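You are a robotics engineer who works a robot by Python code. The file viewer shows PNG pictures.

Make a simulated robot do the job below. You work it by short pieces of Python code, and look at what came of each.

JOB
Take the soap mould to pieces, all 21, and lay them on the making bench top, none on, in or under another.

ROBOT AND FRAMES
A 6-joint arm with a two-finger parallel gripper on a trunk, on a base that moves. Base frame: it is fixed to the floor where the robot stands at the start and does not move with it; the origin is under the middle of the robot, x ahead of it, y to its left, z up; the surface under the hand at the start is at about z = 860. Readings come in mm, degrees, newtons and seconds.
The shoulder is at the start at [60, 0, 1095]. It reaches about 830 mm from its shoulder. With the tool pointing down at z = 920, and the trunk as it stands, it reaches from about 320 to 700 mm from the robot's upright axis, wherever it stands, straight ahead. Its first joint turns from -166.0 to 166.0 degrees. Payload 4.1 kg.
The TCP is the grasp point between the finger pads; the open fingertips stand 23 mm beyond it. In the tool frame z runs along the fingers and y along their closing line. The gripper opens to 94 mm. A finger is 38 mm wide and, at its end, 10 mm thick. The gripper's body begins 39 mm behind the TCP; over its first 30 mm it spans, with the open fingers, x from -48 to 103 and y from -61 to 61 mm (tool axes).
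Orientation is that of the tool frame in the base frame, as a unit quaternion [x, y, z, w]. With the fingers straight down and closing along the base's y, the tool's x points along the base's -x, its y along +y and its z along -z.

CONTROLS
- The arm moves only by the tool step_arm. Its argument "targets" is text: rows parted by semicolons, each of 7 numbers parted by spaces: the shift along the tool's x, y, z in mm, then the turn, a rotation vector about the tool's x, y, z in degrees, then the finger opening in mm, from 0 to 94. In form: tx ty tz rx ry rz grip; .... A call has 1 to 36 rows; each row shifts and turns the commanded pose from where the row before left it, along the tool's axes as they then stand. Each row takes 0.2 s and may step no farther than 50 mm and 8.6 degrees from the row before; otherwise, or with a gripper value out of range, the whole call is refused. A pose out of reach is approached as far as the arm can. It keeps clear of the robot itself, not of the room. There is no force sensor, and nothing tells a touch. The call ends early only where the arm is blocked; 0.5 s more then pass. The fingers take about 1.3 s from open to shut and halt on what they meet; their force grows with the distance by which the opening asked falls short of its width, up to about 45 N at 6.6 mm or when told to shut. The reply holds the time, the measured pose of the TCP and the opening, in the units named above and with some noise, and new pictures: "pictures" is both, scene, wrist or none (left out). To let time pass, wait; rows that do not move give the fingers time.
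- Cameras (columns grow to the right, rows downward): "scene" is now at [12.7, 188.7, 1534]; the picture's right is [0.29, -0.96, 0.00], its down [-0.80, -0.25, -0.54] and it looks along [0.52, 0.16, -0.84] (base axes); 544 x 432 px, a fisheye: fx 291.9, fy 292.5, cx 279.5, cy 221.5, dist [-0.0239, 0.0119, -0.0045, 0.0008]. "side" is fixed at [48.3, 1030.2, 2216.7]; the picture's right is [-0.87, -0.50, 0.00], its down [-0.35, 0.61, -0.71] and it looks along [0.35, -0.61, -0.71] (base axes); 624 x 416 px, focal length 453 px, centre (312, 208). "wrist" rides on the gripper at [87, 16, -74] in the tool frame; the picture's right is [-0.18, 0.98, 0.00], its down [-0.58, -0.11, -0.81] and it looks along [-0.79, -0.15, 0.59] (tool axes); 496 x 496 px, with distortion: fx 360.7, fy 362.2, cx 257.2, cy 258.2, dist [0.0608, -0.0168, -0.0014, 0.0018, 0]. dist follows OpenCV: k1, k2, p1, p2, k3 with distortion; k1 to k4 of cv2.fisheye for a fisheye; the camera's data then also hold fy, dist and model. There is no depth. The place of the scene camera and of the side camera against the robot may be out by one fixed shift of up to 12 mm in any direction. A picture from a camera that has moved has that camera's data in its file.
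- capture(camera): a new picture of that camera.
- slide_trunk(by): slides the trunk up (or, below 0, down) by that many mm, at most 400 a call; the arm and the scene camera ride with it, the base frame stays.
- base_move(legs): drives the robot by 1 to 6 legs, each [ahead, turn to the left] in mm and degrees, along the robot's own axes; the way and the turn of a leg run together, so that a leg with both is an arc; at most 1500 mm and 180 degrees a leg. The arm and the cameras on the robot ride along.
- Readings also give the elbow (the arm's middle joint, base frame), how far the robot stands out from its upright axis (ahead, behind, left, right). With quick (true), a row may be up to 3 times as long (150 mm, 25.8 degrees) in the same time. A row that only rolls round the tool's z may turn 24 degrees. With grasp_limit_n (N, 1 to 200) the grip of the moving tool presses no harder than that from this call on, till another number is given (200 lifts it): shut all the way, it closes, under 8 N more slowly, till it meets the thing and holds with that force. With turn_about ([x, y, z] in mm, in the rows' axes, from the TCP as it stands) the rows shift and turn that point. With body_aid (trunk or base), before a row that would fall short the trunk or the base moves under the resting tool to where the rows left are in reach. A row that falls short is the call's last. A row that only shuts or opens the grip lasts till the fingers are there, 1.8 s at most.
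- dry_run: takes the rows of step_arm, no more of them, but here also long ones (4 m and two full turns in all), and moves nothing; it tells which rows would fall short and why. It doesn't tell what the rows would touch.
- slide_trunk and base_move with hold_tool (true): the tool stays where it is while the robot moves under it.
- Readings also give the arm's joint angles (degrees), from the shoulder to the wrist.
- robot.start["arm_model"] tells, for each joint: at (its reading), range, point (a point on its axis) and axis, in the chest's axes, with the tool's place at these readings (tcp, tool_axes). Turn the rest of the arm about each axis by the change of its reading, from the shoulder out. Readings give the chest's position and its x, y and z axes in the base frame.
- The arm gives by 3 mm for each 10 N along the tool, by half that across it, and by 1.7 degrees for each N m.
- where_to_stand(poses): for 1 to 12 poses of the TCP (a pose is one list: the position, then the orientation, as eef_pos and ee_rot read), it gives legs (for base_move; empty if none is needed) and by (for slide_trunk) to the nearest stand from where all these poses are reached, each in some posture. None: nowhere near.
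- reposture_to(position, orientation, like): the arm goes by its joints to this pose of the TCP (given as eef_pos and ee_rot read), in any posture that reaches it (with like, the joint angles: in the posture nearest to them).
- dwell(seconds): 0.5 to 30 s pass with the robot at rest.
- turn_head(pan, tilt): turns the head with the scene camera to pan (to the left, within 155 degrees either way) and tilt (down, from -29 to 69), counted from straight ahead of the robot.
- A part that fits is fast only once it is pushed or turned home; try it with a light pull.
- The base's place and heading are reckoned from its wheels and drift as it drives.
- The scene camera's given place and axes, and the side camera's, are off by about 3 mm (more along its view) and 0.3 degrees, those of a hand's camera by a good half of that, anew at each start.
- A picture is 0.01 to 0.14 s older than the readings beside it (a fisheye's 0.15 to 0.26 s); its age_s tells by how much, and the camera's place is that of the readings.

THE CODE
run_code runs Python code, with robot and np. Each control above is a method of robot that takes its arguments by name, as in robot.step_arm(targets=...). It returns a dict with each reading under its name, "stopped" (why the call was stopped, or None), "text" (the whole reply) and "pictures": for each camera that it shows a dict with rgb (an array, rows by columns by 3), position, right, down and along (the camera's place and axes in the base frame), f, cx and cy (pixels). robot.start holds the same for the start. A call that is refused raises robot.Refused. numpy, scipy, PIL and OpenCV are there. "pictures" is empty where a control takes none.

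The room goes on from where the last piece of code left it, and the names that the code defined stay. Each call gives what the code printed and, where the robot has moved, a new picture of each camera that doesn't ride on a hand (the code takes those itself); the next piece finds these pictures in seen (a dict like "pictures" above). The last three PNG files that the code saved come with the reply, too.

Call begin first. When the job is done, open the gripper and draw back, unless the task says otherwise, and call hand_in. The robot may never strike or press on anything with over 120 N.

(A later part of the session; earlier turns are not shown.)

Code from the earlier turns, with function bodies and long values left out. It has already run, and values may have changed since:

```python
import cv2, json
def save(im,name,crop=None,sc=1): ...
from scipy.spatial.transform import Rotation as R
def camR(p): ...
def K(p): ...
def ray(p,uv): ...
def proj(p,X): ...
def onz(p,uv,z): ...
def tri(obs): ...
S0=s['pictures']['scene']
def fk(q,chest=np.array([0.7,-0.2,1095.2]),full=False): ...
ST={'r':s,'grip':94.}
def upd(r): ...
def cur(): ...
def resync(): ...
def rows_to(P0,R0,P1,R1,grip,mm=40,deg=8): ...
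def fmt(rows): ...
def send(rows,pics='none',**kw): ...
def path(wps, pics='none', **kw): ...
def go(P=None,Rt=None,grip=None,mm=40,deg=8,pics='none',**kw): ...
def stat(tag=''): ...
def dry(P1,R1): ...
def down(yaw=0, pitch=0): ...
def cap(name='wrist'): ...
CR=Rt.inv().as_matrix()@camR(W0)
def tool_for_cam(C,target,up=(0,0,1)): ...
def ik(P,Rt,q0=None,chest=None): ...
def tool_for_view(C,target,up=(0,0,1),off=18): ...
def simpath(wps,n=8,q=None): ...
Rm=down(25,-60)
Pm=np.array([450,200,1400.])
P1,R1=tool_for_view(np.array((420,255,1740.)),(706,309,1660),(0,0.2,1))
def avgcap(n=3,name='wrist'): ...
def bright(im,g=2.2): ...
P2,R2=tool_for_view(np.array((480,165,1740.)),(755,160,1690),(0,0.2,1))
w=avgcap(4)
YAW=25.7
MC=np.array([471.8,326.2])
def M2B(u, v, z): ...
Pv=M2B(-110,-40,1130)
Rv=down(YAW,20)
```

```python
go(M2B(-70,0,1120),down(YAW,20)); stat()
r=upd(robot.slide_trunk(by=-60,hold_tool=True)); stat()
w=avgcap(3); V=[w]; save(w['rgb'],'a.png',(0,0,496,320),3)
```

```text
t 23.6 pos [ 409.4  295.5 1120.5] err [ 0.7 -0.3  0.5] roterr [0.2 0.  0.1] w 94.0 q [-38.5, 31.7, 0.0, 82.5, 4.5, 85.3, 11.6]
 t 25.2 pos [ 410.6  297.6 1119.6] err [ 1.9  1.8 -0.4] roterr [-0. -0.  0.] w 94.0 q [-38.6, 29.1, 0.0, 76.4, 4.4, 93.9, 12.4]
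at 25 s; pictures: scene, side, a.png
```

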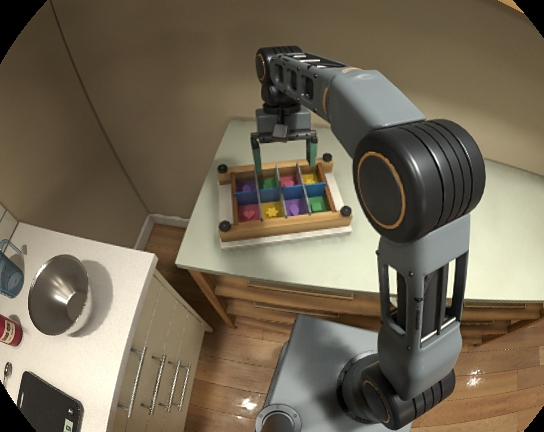

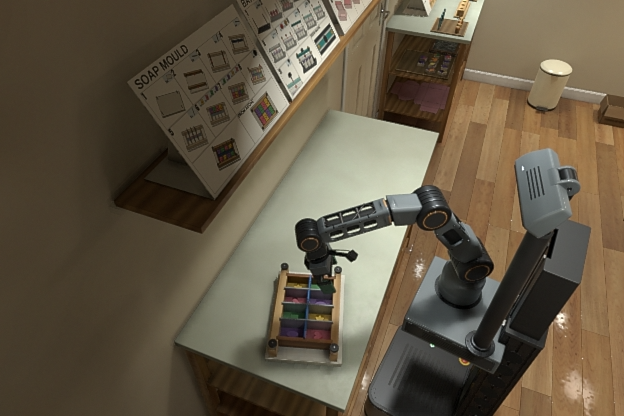

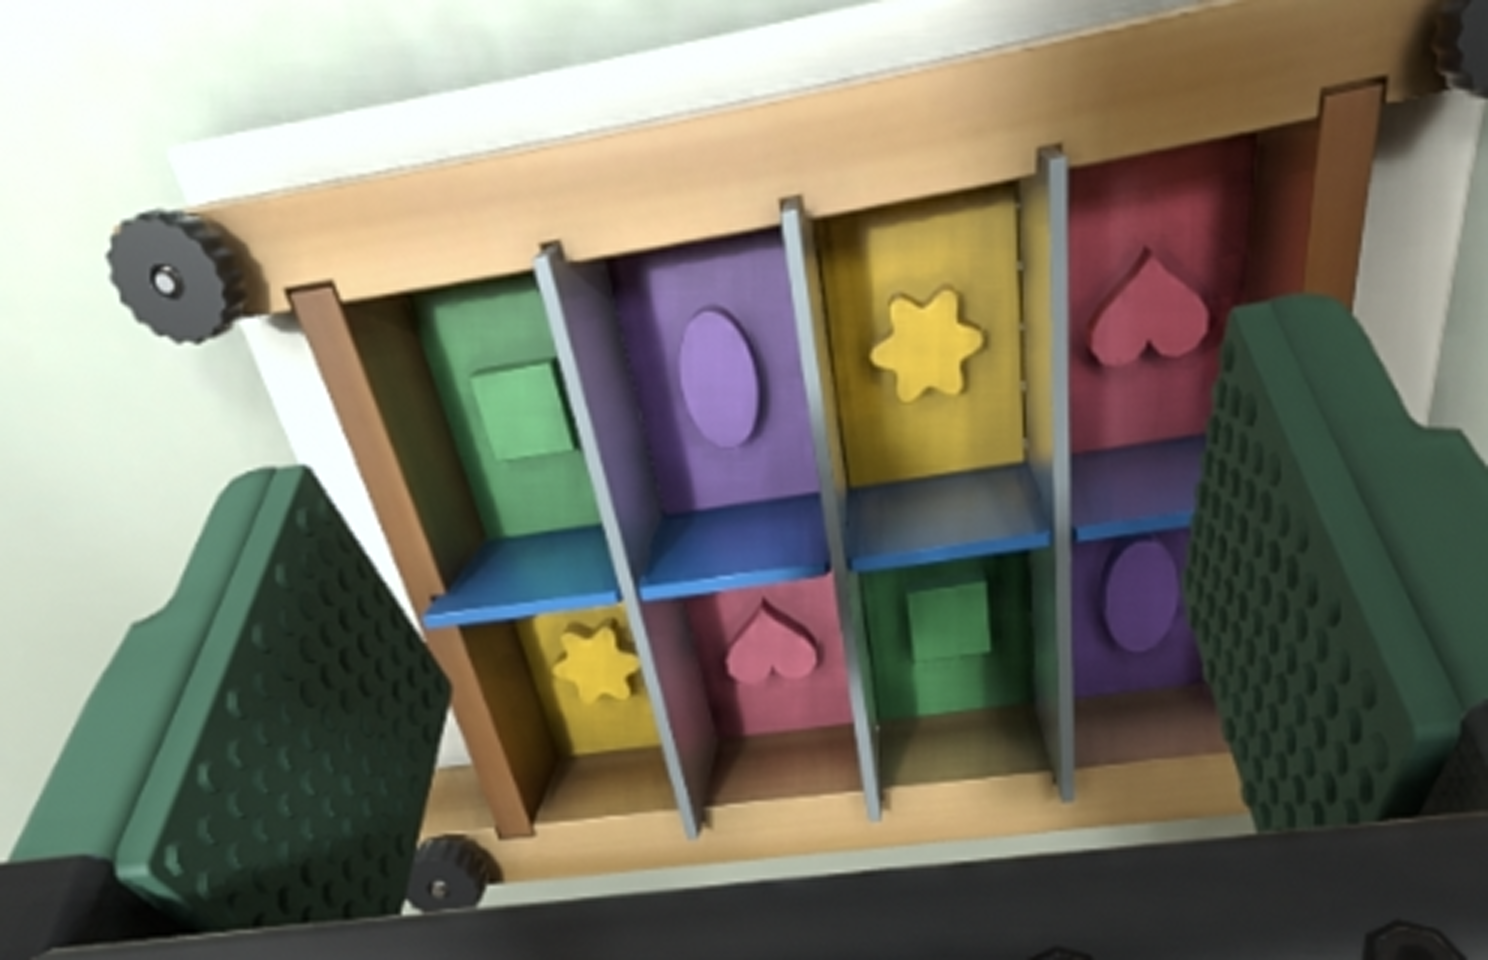

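```python
r=upd(robot.turn_head(pan=95,tilt=65)); A=r['pictures']['scene']; save(A['rgb'],'a.png',None,2)
r=upd(robot.turn_head(pan=150,tilt=55)); B=r['pictures']['scene']; save(B['rgb'],'b.png',None,2)
print(onz(S0,(155,254),900),onz(S0,(102,430),900))
print(r['text'])
```

```text
[211.9 585.6 900. ] [-259.9  530.5  900. ]
time: 28.8
eef_pos: [410.6, 297.7, 1119.5]
ee_rot: [-0.219, 0.96, -0.039, -0.169]
width: 94.0
joint angles: [-38.6, 29.1, 0.0, 76.4, 4.4, 93.9, 12.4]
elbow: [203.6, 114.0, 1340.2]
trunk travel left (down, up): [-515.0, 75.0]
robot x, y, heading: [-0.0, 3.0, -0.1]
stands out: [526.0, 255.0, 380.0, 268.0]
chest position: [0.1, -0.1, 1087.0]
chest axes: [[1.0, 0.0, 0.0], [0.0, 1.0, -0.0001], [0.0, 0.0001, 1.0]]
head pan, tilt: [150.1, 54.9]
at 29 s; pictures: scene, side, a.png, b.png
```

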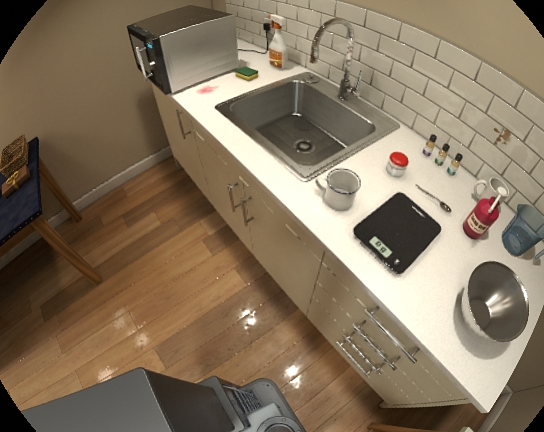

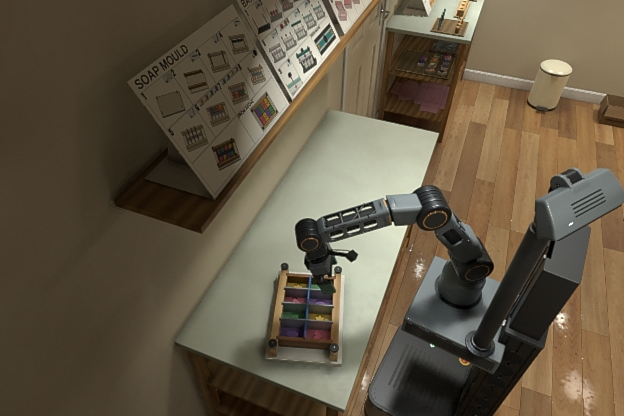

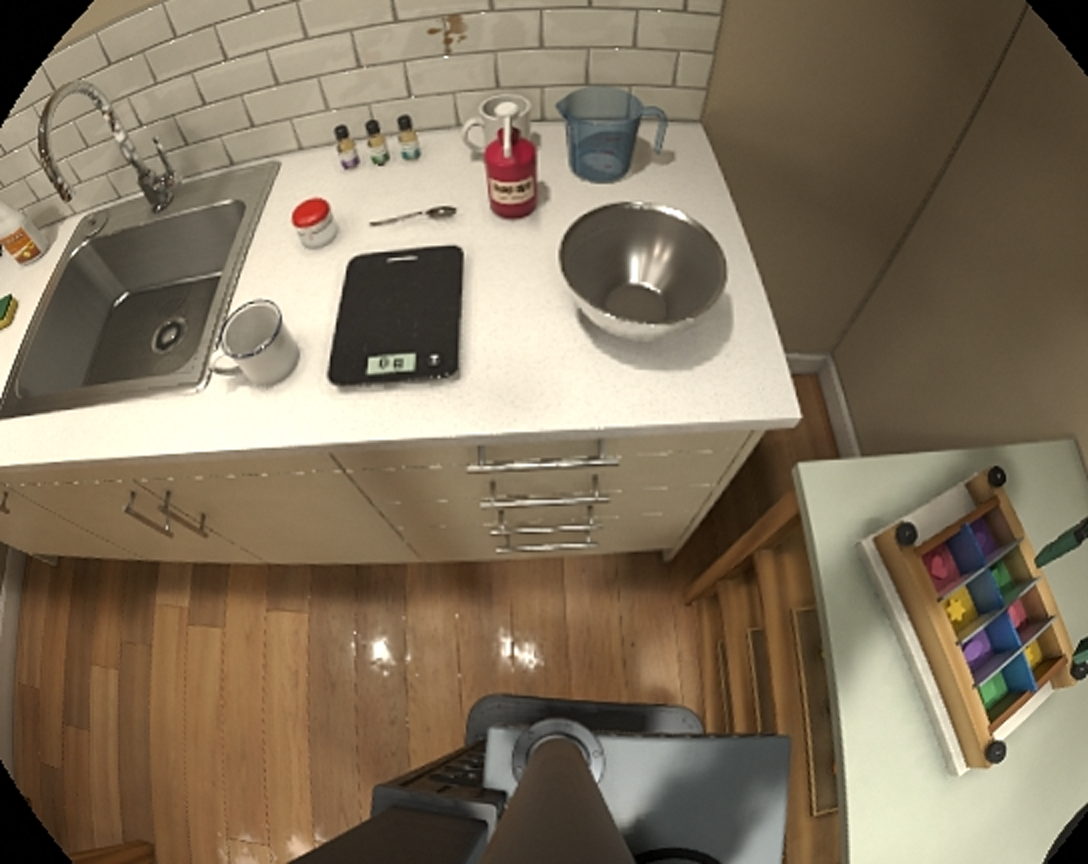

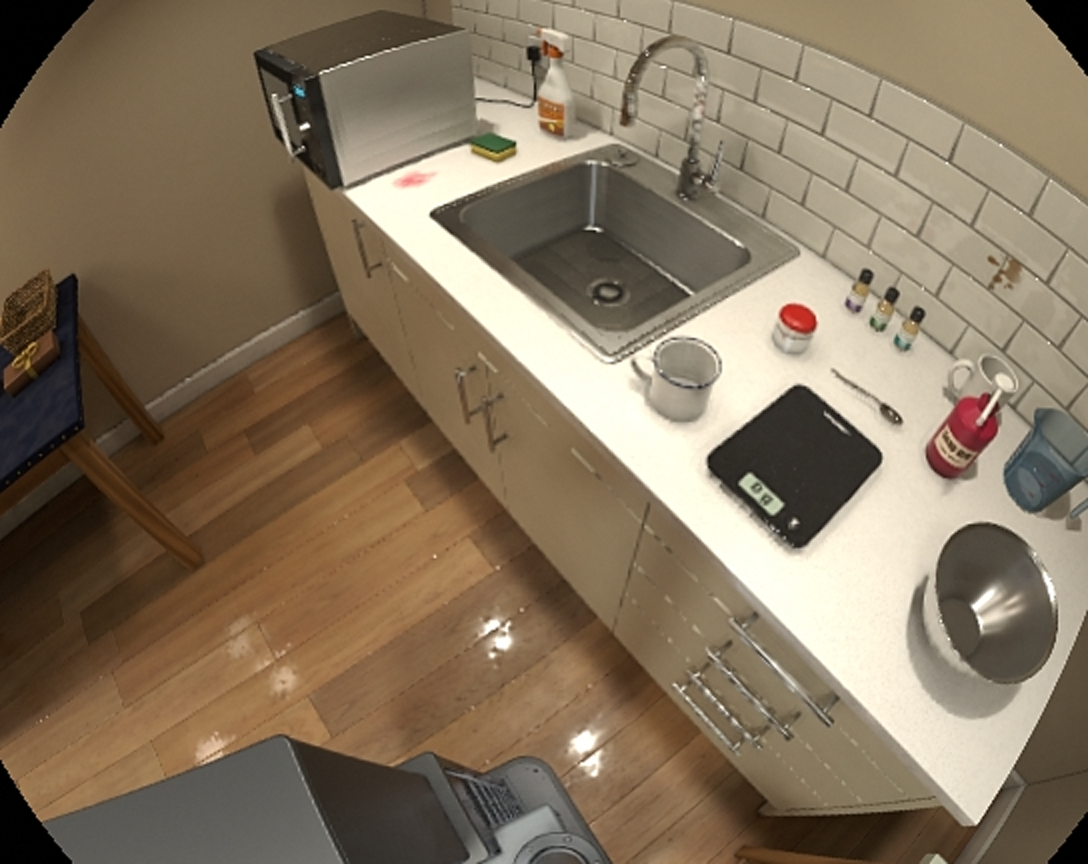

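```python
r=upd(robot.turn_head(pan=17,tilt=57))
def look(P,Rt,n=2,grip=None):
    go(P,Rt,grip); upd(robot.dwell(seconds=0.5)); w=avgcap(n); w['P'],w['R']=cur(); w['cmd']=ST['cmd']; return w
w=look(M2B(-110,-130,1040),down(YAW,10)); V.append(w); stat(); save(w['rgb'],'a.png',(0,0,496,320),3)
w=look(M2B(-150,-150,1000),down(YAW,-10)); V.append(w); stat(); save(w['rgb'],'b.png',(0,0,496,320),3)
w=look(M2B(-60,-210,1010),down(YAW+70,-5)); V.append(w); stat(); save(w['rgb'],'c.png',(0,0,496,320),3)
for w in V[1:]:
    print(w['R'].inv().apply(w['position']-w['P']), w['cmd'][1].inv().apply(w['position']-w['cmd'][0]))
```

```text
t 33.1 pos [ 434.3  163.3 1039.6] err [ 5.2  1.9 -0.4] roterr [-0.1  0.1  0.1] w 94.0 q [-23.8, 19.4, 0.0, 104.1, -0.3, 66.8, -1.7]
 t 34.6 pos [ 404.8  126.5 1001.3] err [3.1 0.5 1.3] roterr [-0.2 -0.2  0. ] w 94.0 q [-19.9, 7.2, 0.0, 128.7, 1.2, 34.1, -6.7]
 t 37.3 pos [ 511.4  110.9 1009.9] err [ 2.6 -0.1 -0.1] roterr [ 0.1 -0.   0.1] w 94.0 q [-11.9, 25.5, 0.0, 100.0, 6.2, 54.0, -87.5]
[ 87.1  17.3 -74.4] [ 81.4  16.8 -75.1]
[ 88.3  17.3 -74.7] [ 85.2  16.6 -75.2]
[ 86.4  16.4 -76.1] [ 86.9  13.7 -75.9]
at 37 s; pictures: scene, side, a.png, b.png, c.png
```

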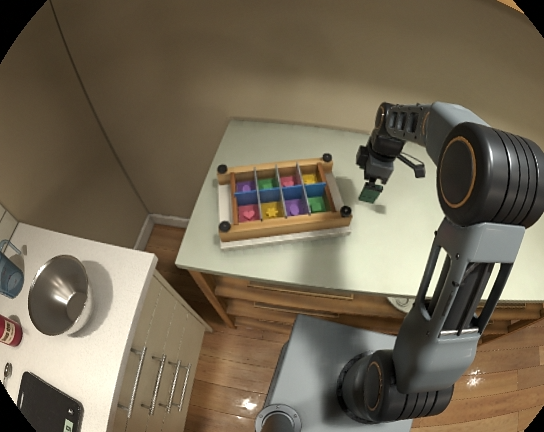

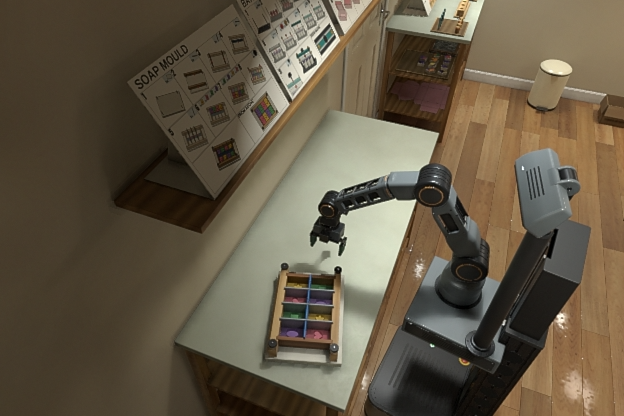

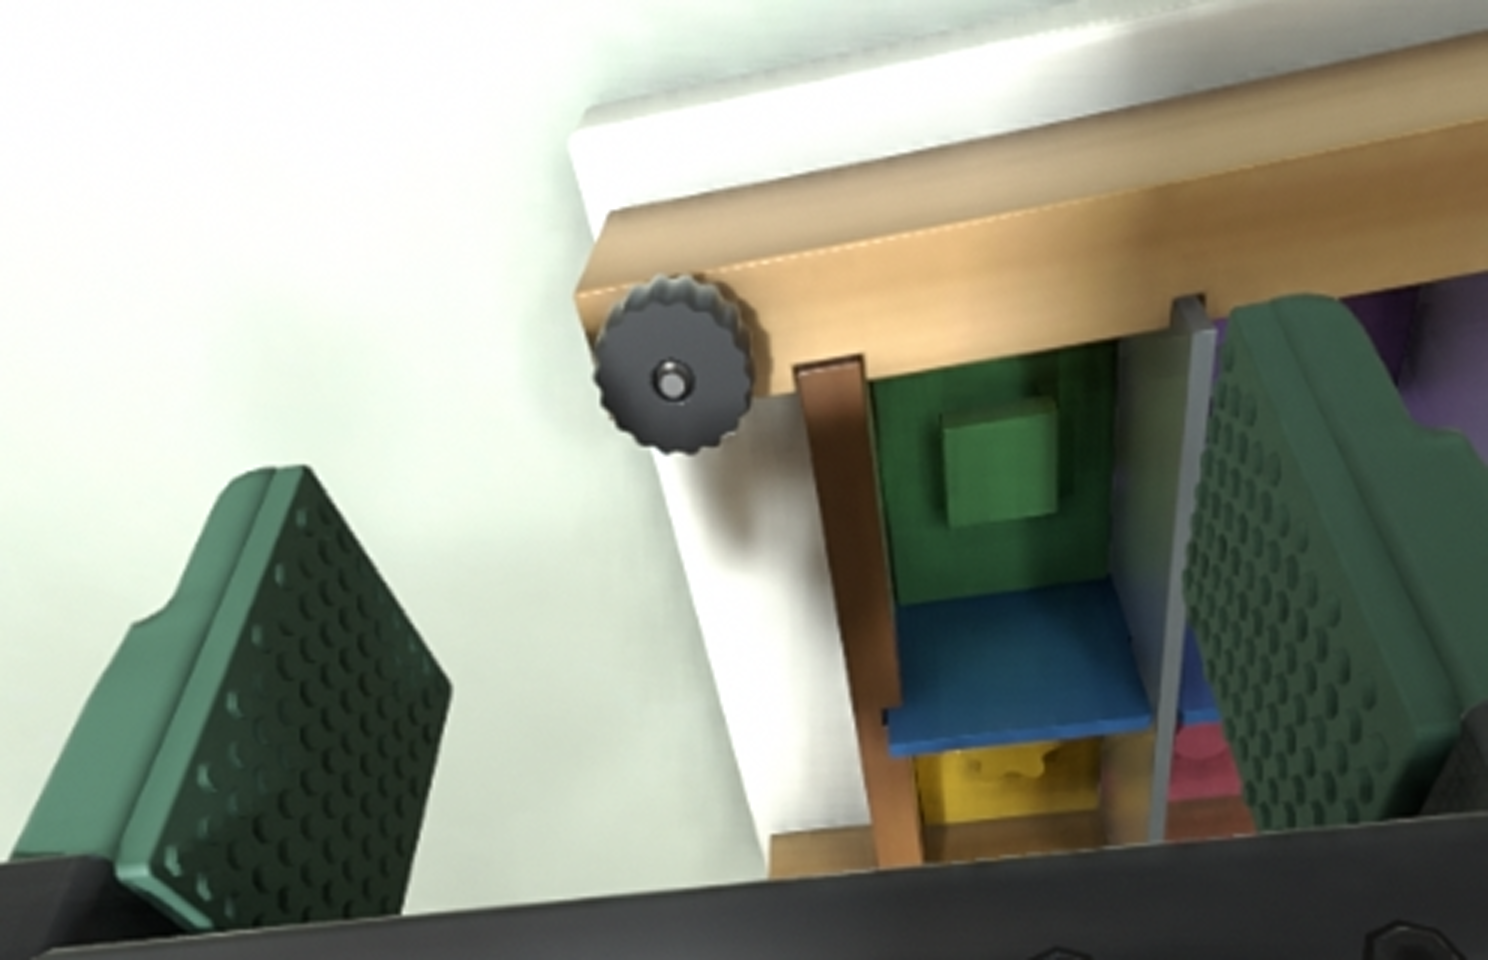

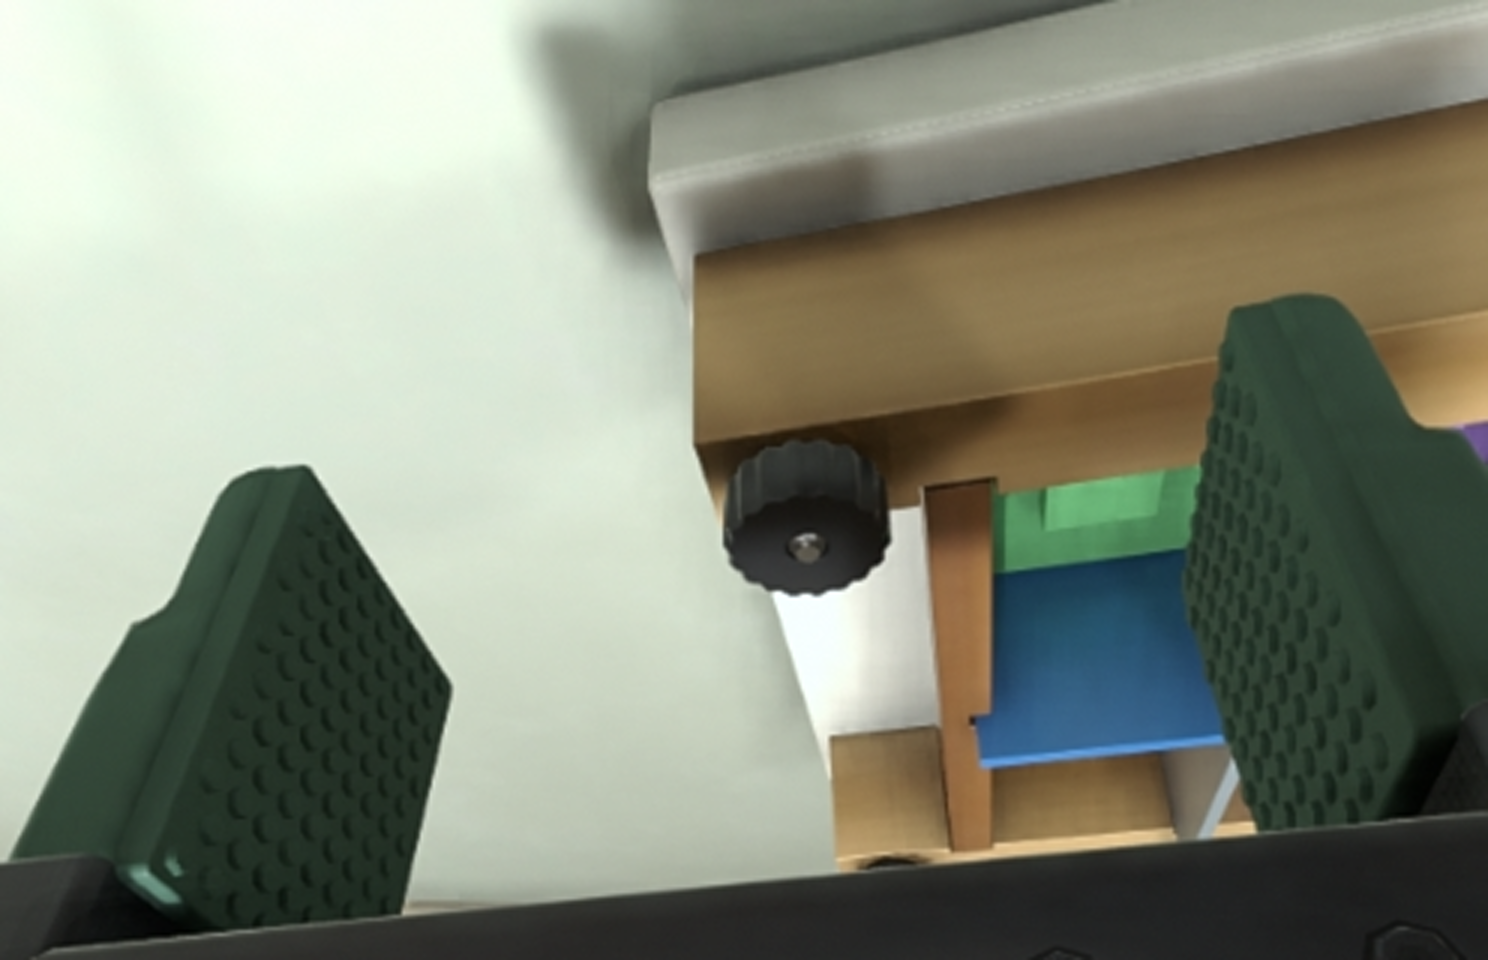

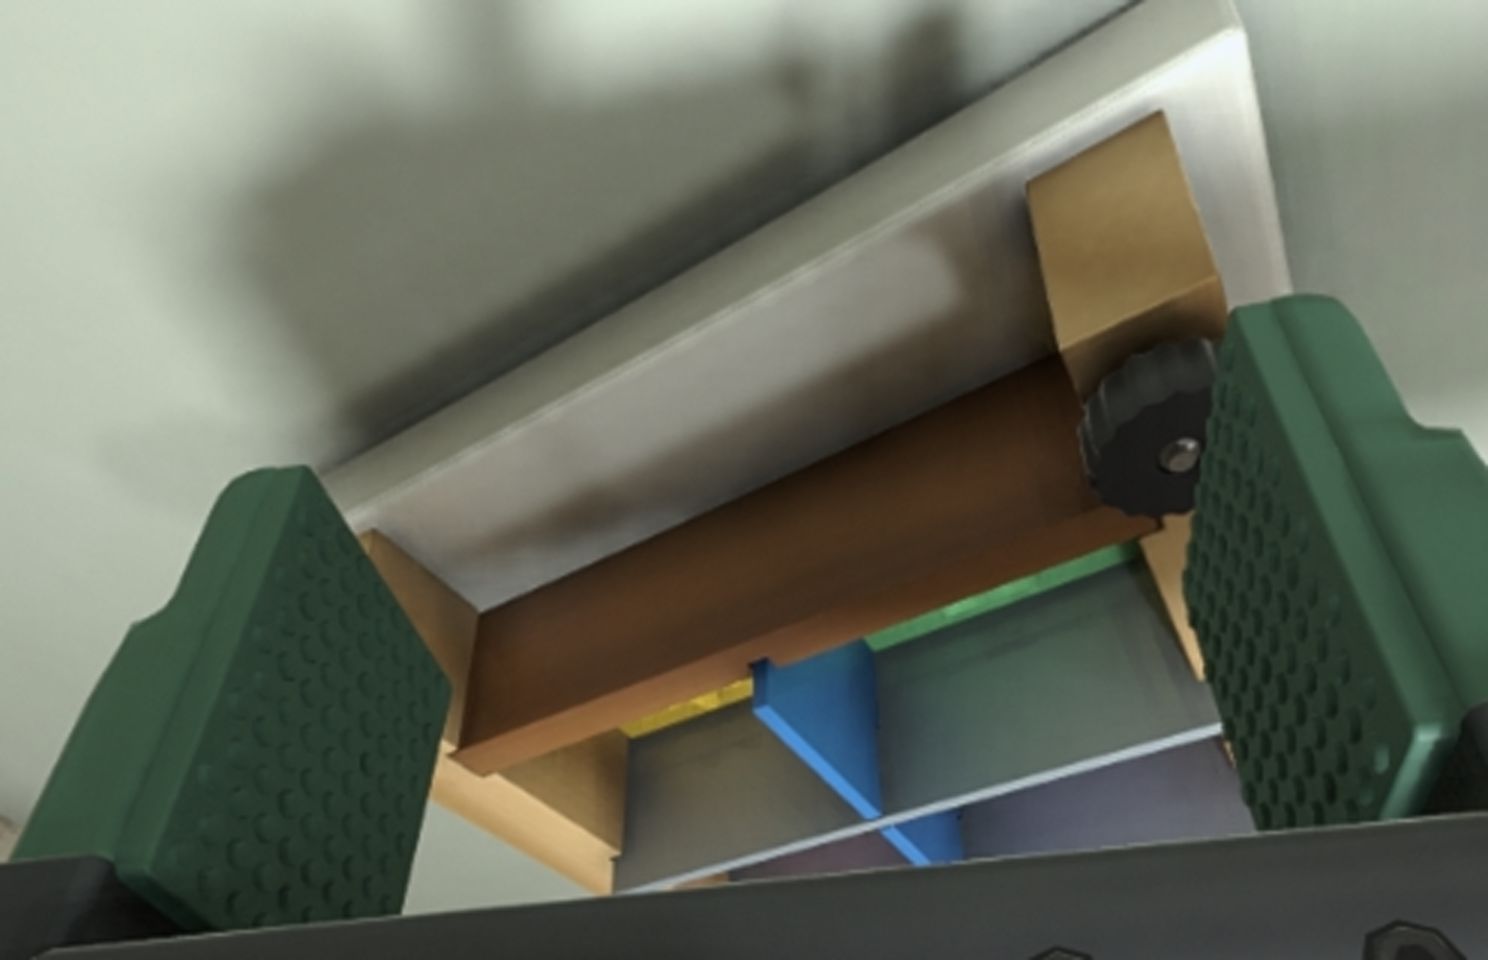

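```python
def px(x,y,sc=3,o=(0,0)): return np.array([(x+.5)/sc-.5+o[0],(y+.5)/sc-.5+o[1]])
def B2M(X):
    c,s_=np.cos(np.radians(YAW)),np.sin(np.radians(YAW)); d=np.array(X[:2])-MC
    return np.array([c*d[0]+s_*d[1],-s_*d[0]+c*d[1],X[2]])
def T(name,*obs):
    X,e=tri([(V[i],px(x,y)) for i,x,y in obs]); print(name,X,B2M(X),e); return X
T('stud NR',(0,164,283),(1,672,383),(2,806,549),(3,1181,457))
T('wall top outer corner',(1,577,296),(2,696,445),(3,1217,277))
T('wall bottom outer corner',(1,611,212),(2,695,256),(3,1162,111))
T('base top corner',(0,168,152),(1,568,138),(2,649,186),(3,1243,27))
T('base bottom corner',(1,590,108),(2,654,104))
T('endwall near-outer top',(0,291,295),(1,798,374),(2,924,491))
T('endwall near-inner top',(0,333,288),(1,860,363),(2,992,483))
T('endwall far-outer top',(0,499,838),(2,951,851),(3,452,752))
T('blue top end',(0,427,627),(1,892,757),(2,982,768))
T('blue top end2',(0,425,615),(1,889,744),(2,980,759),(3,767,706))
T('cross near top',(0,536,258),(1,1193,333))
T('cross near top2',(0,549,255),(1,1213,330))
T('relief top',(0,500,460),(1,950,527),(2,1046,531))
T('relief top',(0,574,449),(1,1057,513),(2,1157,517))
T('relief top',(0,471,376),(1,942,425))
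T('relief bot',(1,946,408),(0,481,369))
T('tile corner',(0,485,540),(1,898,606))
T('far wall inner bottom',(1,770,836),(2,831,737),(3,372,531))
T('stud FR',(0,439,889),(0,439,889)) if 0 else None
```

```text
stud NR [447.  145.6 944.5] [-100.7 -152.   944.5] [[2.3, 1.3], [-2.3, 0.2], [0.3, 0.7], [2.4, -0.8]]
wall top outer corner [444.1 126.5 927.8] [-111.6 -167.9  927.8] [[-1.2, 0.6], [1.3, -0.6], [0.3, -0.2]]
wall bottom outer corner [443.9 126.4 883. ] [-111.8 -168.   883. ] [[-1.3, 0.6], [1.7, -0.4], [0.3, -0.6]]
base top corner [433.3 115.5 882.2] [-126.1 -173.1  882.2] [[1.1, 0.7], [-1.9, 0.3], [0.8, -0.4], [1.1, -0.0]]
base bottom corner [433.  116.6 860. ] [-125.8 -172.   860. ] [[-1.8, 0.5], [2.0, -0.8]]
endwall near-outer top [445.  167.8 929.4] [ -92.8 -131.1  929.4] [[0.8, 0.4], [-1.8, -1.1], [1.0, 0.8]]
endwall near-inner top [439.8 178.3 930. ] [ -92.9 -119.4  930. ] [[0.8, 0.2], [-1.7, -0.8], [0.8, 0.9]]
endwall far-outer top [601.9 240.3 928.8] [  80.  -133.8  928.8] [[0.5, 0.4], [-0.6, 0.7], [0.9, -0.8]]
blue top end [519.8 212.5 942.6] [  -6.1 -123.3  942.6] [[0.6, 0.1], [-1.5, -0.6], [0.8, 0.6]]
blue top end2 [518.7 211.4 940.5] [  -7.5 -123.8  940.5] [[0.9, 1.7], [-1.5, 0.3], [0.4, 0.3], [2.3, -1.4]]
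cross near top [415.4 228.6 943.2] [-93.1 -63.5 943.2] [[-0.0, 0.1], [0.1, -0.1]]
cross near top2 [414.  231.5 943.3] [-93.2 -60.3 943.3] [[-0.1, 0.3], [0.2, -0.4]]
relief top [483.5 216.7 898.6] [ -37.  -103.8  898.6] [[0.1, 0.4], [-0.9, -0.6], [0.8, 0.2]]
relief top [472.7 238.3 899.8] [-37.3 -79.6 899.8] [[0.5, 0.2], [-1.5, -0.7], [0.9, 0.7]]
relief top [460.5 205.8 899.9] [ -62.4 -103.6  899.9] [[0.2, -0.4], [-0.3, 0.6]]
relief bot [459.6 206.9 893.4] [ -62.8 -102.2  893.4] [[-0.5, 0.9], [0.3, -0.7]]
tile corner [511.4 214.4 894.6] [ -12.8 -117.9  894.6] [[0.2, -0.4], [-0.3, 0.5]]
far wall inner bottom [617.9 208.7 882.4] [  80.7 -169.2  882.4] [[-0.1, 0.8], [0.4, 0.2], [0.5, -1.3]]
at 37 s; pictures: none, as the robot has not moved
```

```python
def fixcmd(errs):
    e=np.mean(errs,0); ST['cmd']=(ST['cmd'][0]+e,ST['cmd'][1]); return e
fixcmd([[3.0,0.8,0.2]])
MC=M2B(-7.5,-4,0)[:2]
N1=np.array([447,145.6])
go([*N1,1010],down(YAW))
C=[]
for i,y in enumerate([YAW+90,YAW,YAW-90,YAW-165]):
    if i==0: go(None,down(y))
    w=look([*N1,980],down(y)); C.append(w); stat()
def tile(ims,n=2):
    while len(ims)%n: ims.append(np.zeros_like(ims[0]))
    return np.vstack([np.hstack(ims[i:i+n]) for i in range(0,len(ims),n)])
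def mark(w,X,im=None,sc=1,o=(0,0),col=(255,0,0)):
    for uv in np.atleast_2d(proj(w,X)):
        x,y=(uv-o+.5)*sc-.5; cv2.drawMarker(im,(int(round(x)),int(round(y))),col,cv2.MARKER_CROSS,12,1)
    return im
def crop(w,box,sc,X=None,g=1):
    x0,y0,x1,y1=box; im=cv2.resize(bright(w['rgb'],g)[y0:y1,x0:x1],None,fx=sc,fy=sc,interpolation=cv2.INTER_CUBIC)
    if X is not None: mark(w,X,im,sc,(x0,y0))
    return im
save(tile([crop(w,(200,70,320,190),5,[*N1,944.5]) for w in C]),'a.png')
save(C[1]['rgb'],'b.png',(0,0,496,320),2)
```

```text
t 42.0 pos [445.1 145.1 978.4] err [-1.9 -0.5 -1.6] roterr [0.3 0.1 0. ] w 94.0 q [-20.7, 21.0, 0.0, 113.2, 0.3, 45.8, -95.3]
 t 43.9 pos [446.1 145.8 980.2] err [-0.9  0.2  0.2] roterr [ 0.1 -0.2 -0. ] w 94.0 q [-20.7, 21.0, 0.0, 113.2, -0.2, 45.7, -4.9]
 t 45.7 pos [447.3 145.2 979. ] err [ 0.3 -0.4 -1. ] roterr [ 0.  -0.2  0.3] w 94.0 q [-20.6, 21.0, 0.0, 113.1, -0.1, 45.7, 84.6]
 t 47.4 pos [447.2 145.5 979.5] err [ 0.2 -0.1 -0.5] roterr [-0.   0.1  0.4] w 94.0 q [-20.6, 21.1, 0.0, 113.0, -0.1, 46.0, 159.7]
at 47 s; pictures: scene, side, a.png, b.png
```

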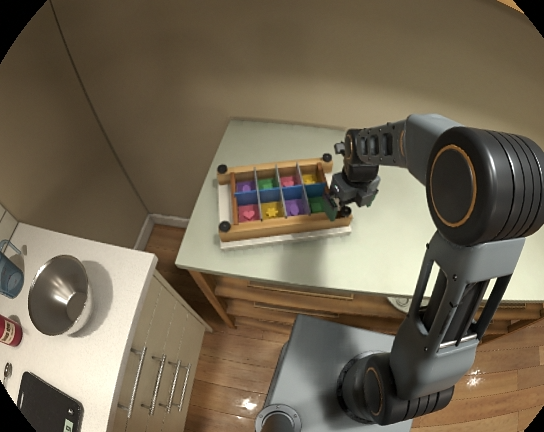

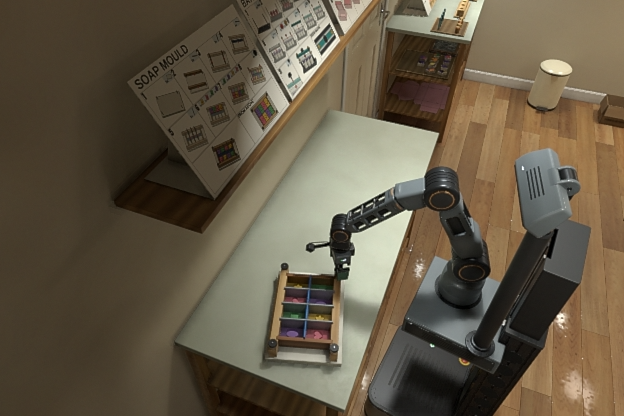

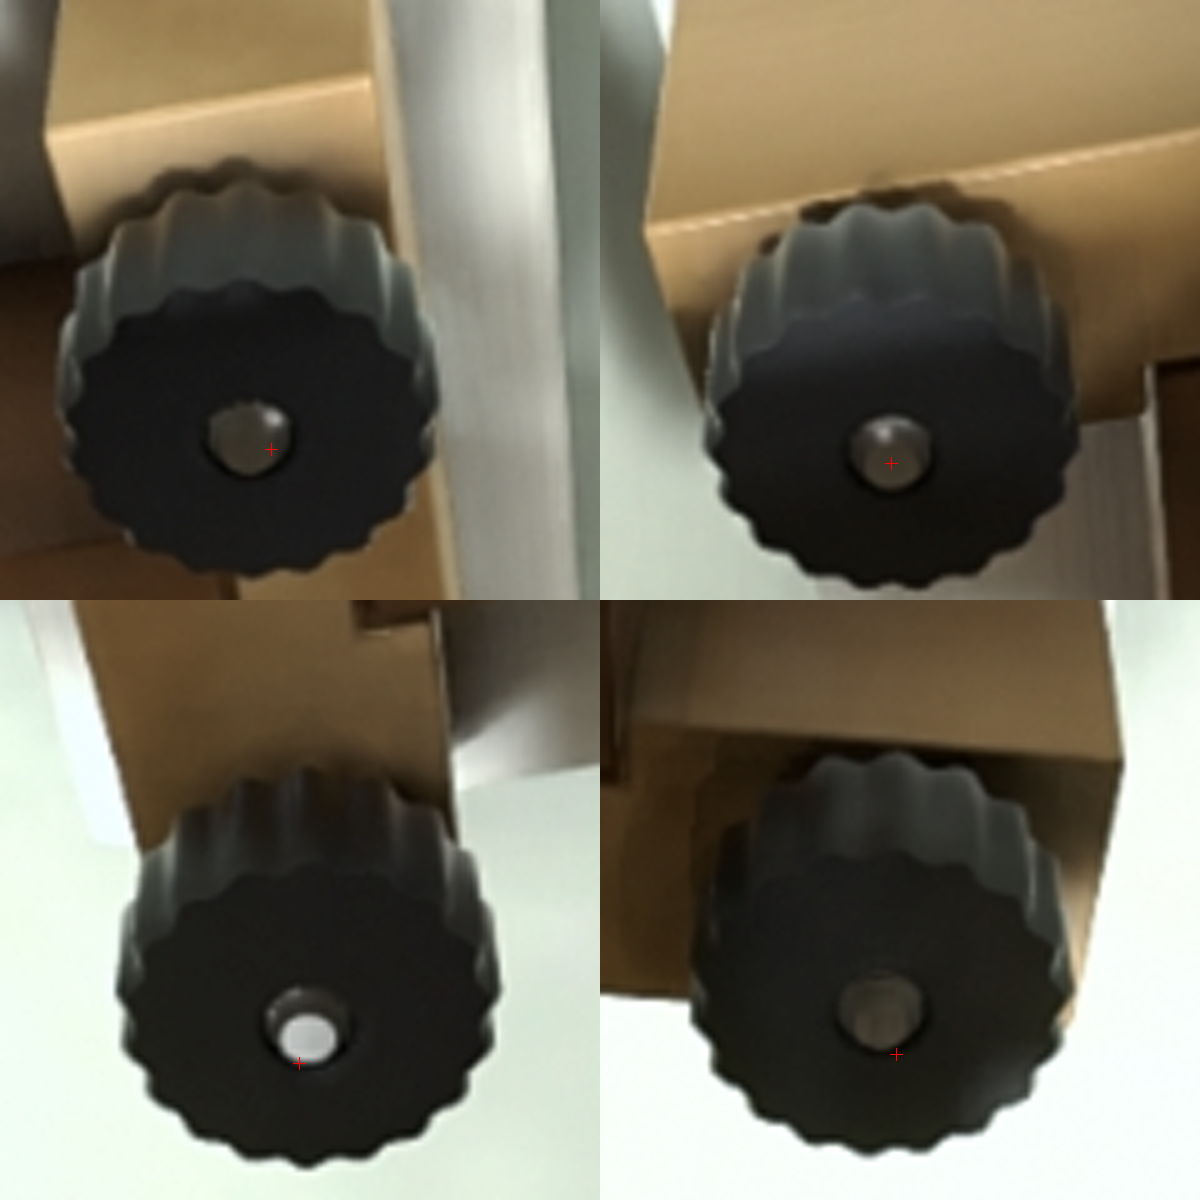

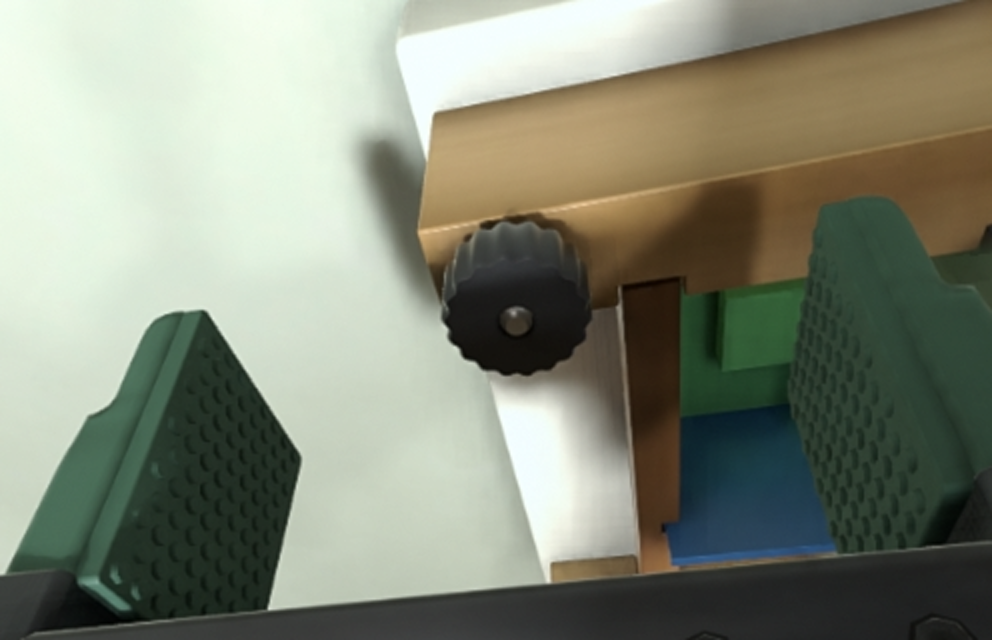

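```python
obs=[(C[i],px(x,y,5,(200,70))) for i,(x,y) in enumerate([(249,446),(290,465),(307,437),(281,422)])]
X,e=tri(obs); print(X,e)
for w in C: print(w['R'].inv().apply(w['position']-w['P']), w['cmd'][1].inv().apply(w['position']-w['cmd'][0]))
# same with commanded poses and nominal mount
def nomcam(w,cp=np.array([87,16,-74.5])):
    p=dict(w);P,Rt=w['cmd'];p['position']=P+Rt.apply(cp);M=Rt.as_matrix()@CR;p['right'],p['down'],p['along']=M.T;return p
print(tri([(nomcam(w),uv) for w,uv in obs]))
```

```text
[447.9 146.7 942.9] [[1.2, -0.4], [2.4, -0.7], [1.7, 0.5], [1.7, 0.6]]
[ 86.   15.4 -75.6] [ 86.1  17.4 -73.5]
[ 86.2  15.7 -73.5] [ 87.2  16.4 -73.3]
[ 87.1  15.3 -74.3] [ 86.8  14.8 -73.3]
[ 85.8  15.2 -74.4] [ 86.1  14.9 -73.7]
(array([448.9, 146.6, 943.1]), [[2.2, 0.5], [0.7, -0.0], [1.5, 0.0], [1.3, -0.5]])
at 47 s; pictures: none, as the robot has not moved
```

```python
N1=np.array([448.3,146.7])
go([*N1,975],None,50)
go([*N1,954],None,50,mm=10); stat(); w0=cap()
go(grip=0,grasp_limit_n=30); stat(); w1=cap()
def roll(deg,dz=0,step=20,pics='none'):
    # anticlockwise seen from above (tool pointing down), rising dz
    n=int(np.ceil(abs(deg)/step)); P,Rt=ST['cmd']
    rows=[[0,0,-dz/n,0,0,-deg/n,ST['grip']] for i in range(n)]
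    ST['cmd']=(P+Rt.apply([0,0,-dz]),Rt*R.from_euler('z',-deg,degrees=True))
    return send(rows,pics)
roll(30,step=6); stat(); w2=cap()
save(tile([crop(w,(60,40,460,320),2) for w in (w0,w1,w2)]),'a.png')
```

```text
t 49.4 pos [446.9 146.9 953.5] err [-1.4  0.2 -0.5] roterr [-0.   0.1  0.4] w 49.8 q [-20.8, 24.3, 0.0, 113.5, -0.1, 42.3, 159.9]
 t 50.8 pos [449.3 147.1 953.5] err [ 1.   0.4 -0.5] roterr [0.  0.  0.4] w 26.8 q [-20.8, 24.3, 0.0, 113.4, -0.3, 42.3, 160.0]
 t 52.2 pos [449.4 147.  953.6] err [ 1.1  0.3 -0.4] roterr [-0.1 -0.1  0.2] w 26.8 q [-20.8, 24.3, 0.0, 113.4, -0.3, 42.3, 130.1]
at 52 s; pictures: scene, side, a.png
```

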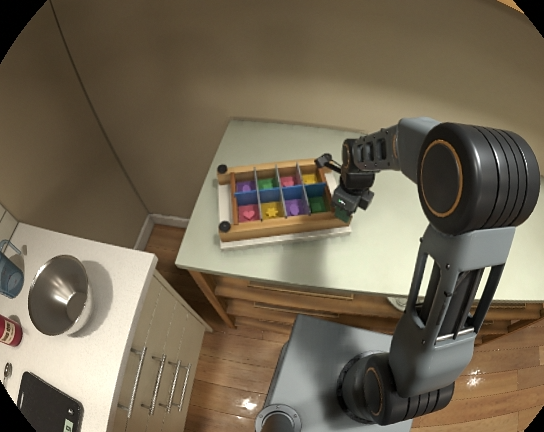

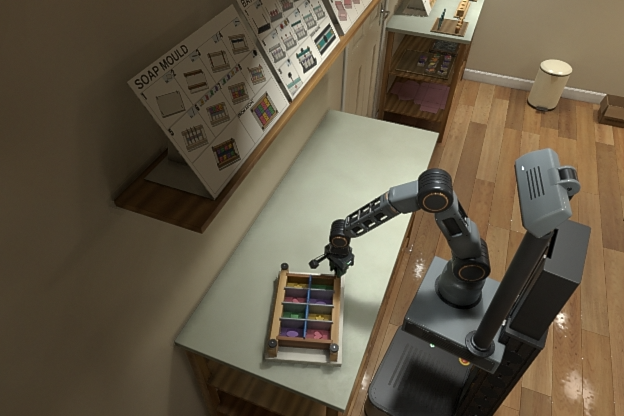

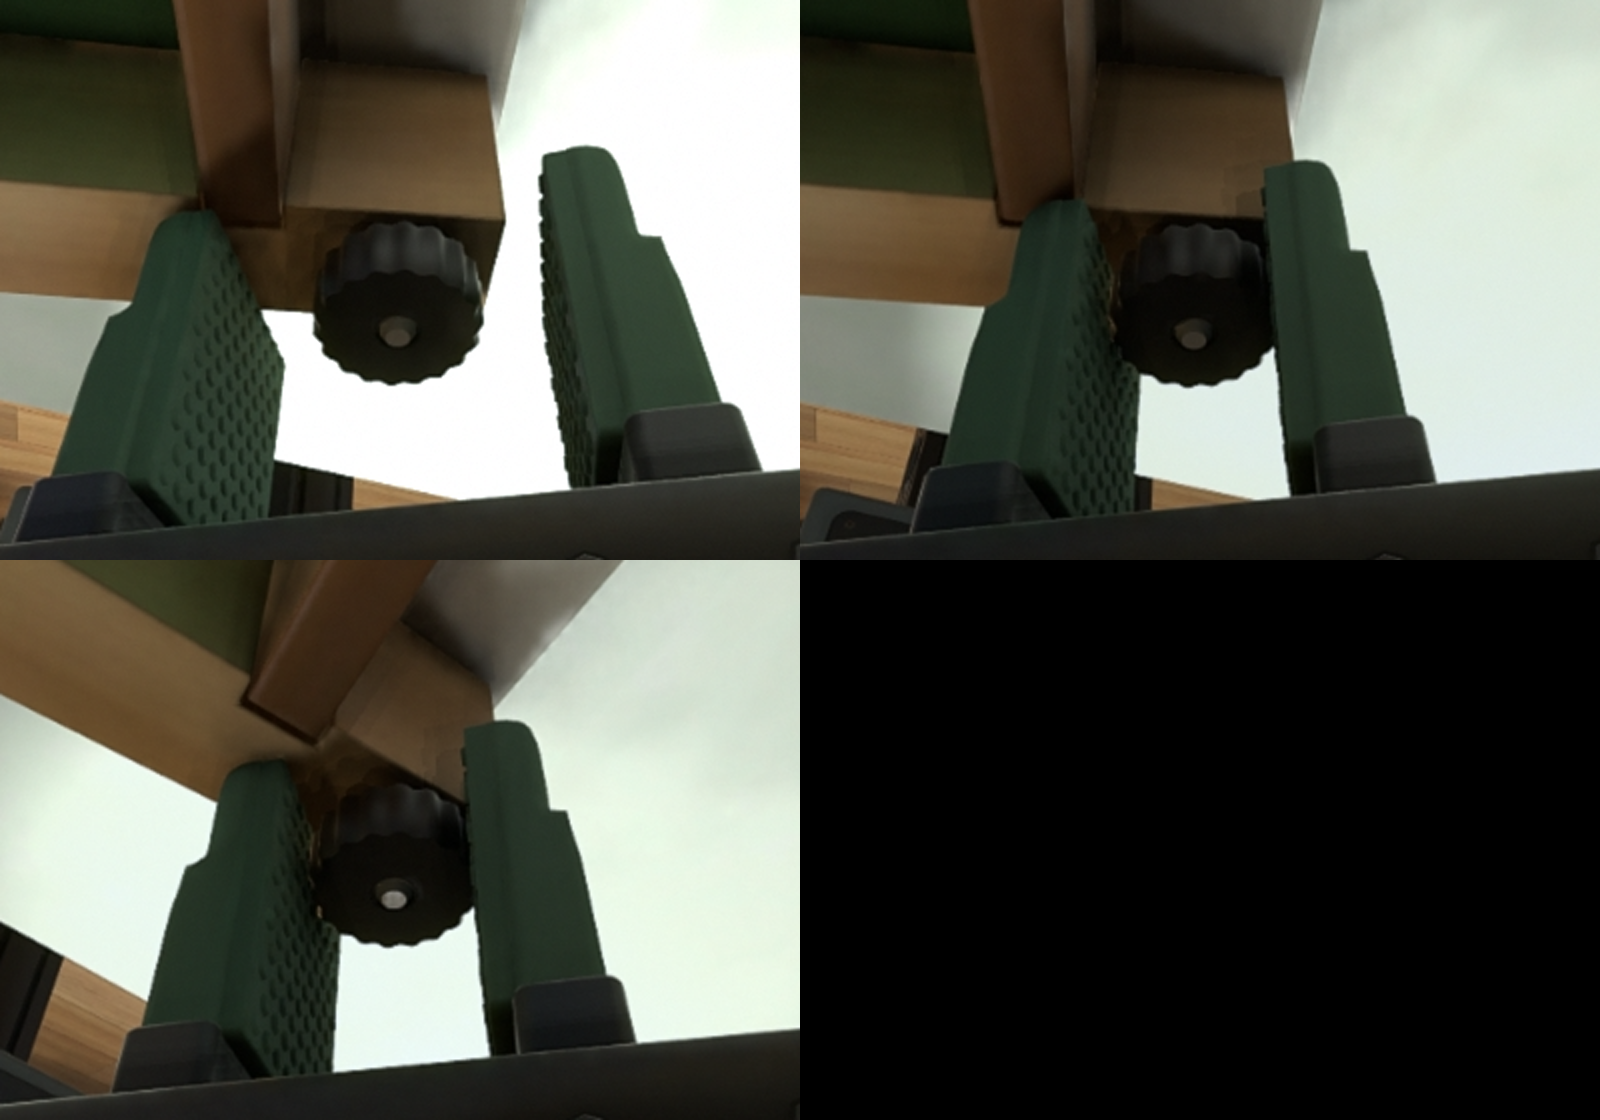

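```python
ws=[w2]
for k in range(3):
    roll(97,0.5,step=14); stat(); ws.append(cap())
save(tile([crop(w,(190,130,320,250),5,g=1.5) for w in ws]),'a.png')
```

```text
t 53.9 pos [449.7 147.1 953.8] err [ 1.4  0.4 -0.7] roterr [ 0.1 -0.1  0. ] w 26.8 q [-20.7, 24.3, 0.0, 113.5, 0.0, 42.1, 32.9]
 t 56.3 pos [448.9 147.7 955.2] err [0.6 1.  0.2] roterr [0.2 0.2 0.2] w 26.8 q [-20.7, 24.2, 0.0, 113.5, 0.3, 42.3, -64.5]
 t 58.1 pos [448.6 147.5 955.5] err [0.3 0.8 0. ] roterr [0.1 0.  0.1] w 26.8 q [-20.7, 24.2, 0.0, 113.4, 0.1, 42.5, -161.3]
at 58 s; pictures: scene, side, a.png
```

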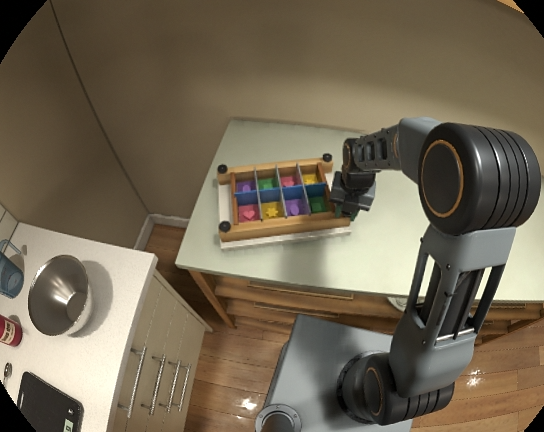

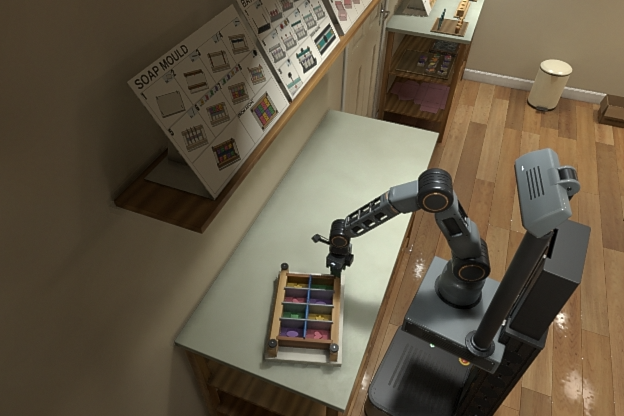

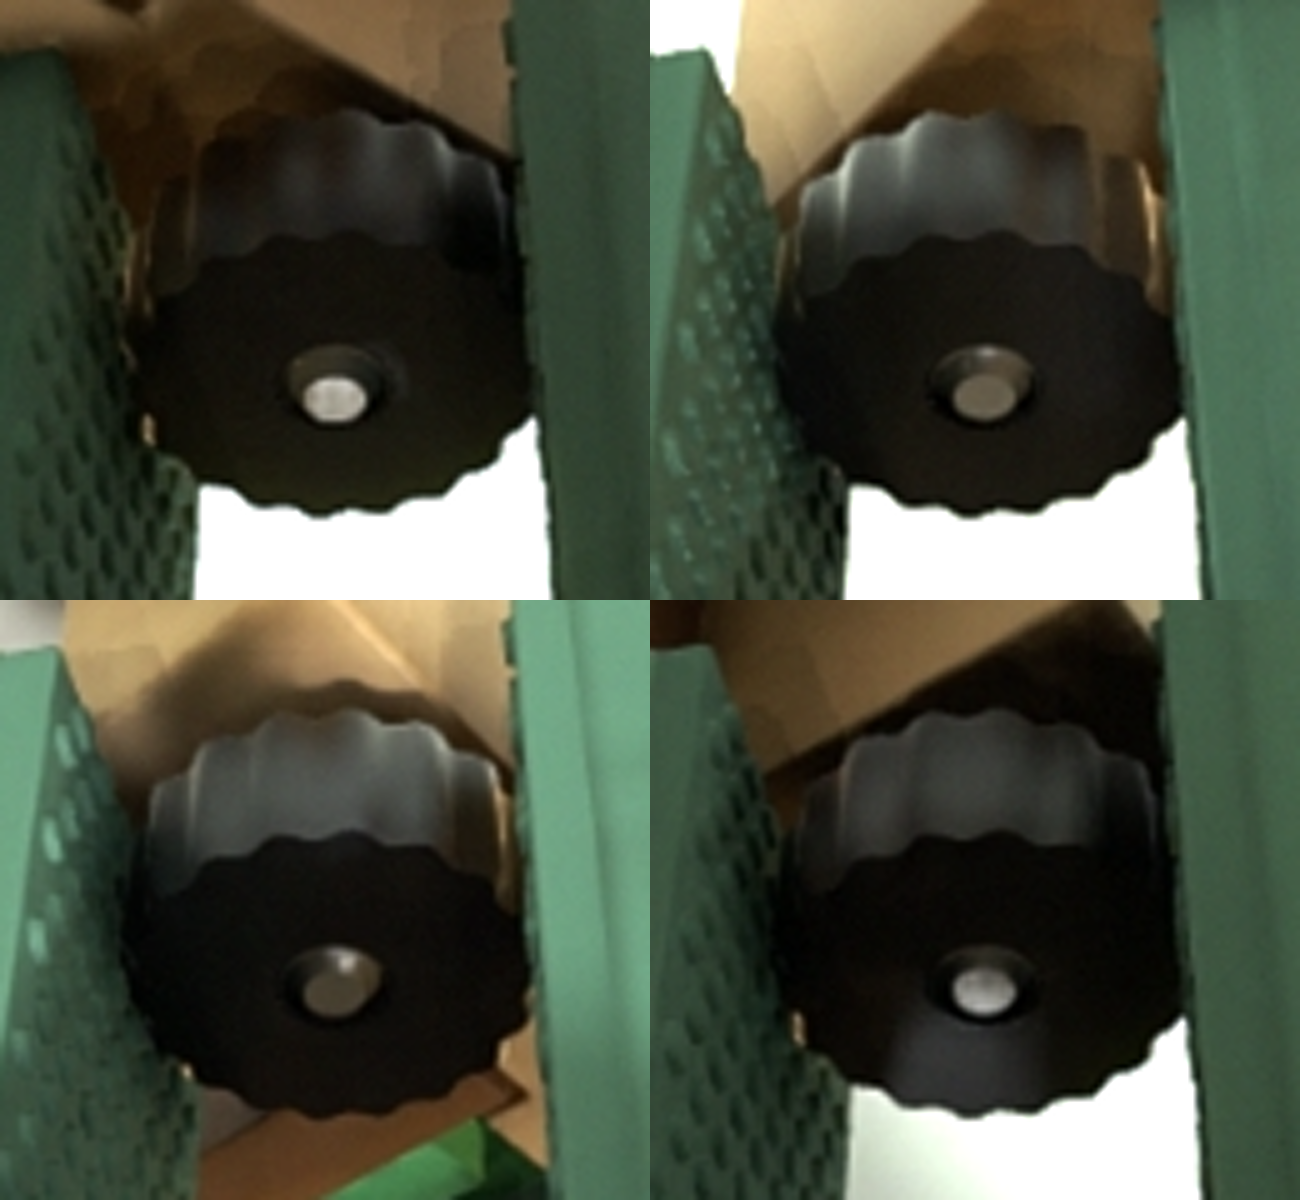

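```python
ws=[cap()]
def dz(d,mm=10,**kw): return go(ST['cmd'][0]+[0,0,d],mm=mm,**kw)
dz(2); stat(); ws.append(cap())
dz(2); stat(); ws.append(cap())
save(tile([crop(w,(190,130,320,250),5,g=1.5) for w in ws]),'a.png')
save(tile([crop(w,(60,0,460,300),2) for w in (ws[0],ws[2])]),'b.png')
```

```text
t 58.6 pos [448.6 147.5 955.5] err [ 0.3  0.8 -2. ] roterr [0.1 0.  0.1] w 26.8 q [-20.7, 24.1, 0.0, 113.5, 0.2, 42.4, -161.3]
 t 59.1 pos [447.8 148.  954.2] err [-0.5  1.3 -5.3] roterr [-0.   0.1  0. ] w 26.8 q [-20.7, 23.9, 0.0, 113.6, 0.1, 42.5, -161.3]
at 59 s; pictures: scene, side, a.png, b.png
```

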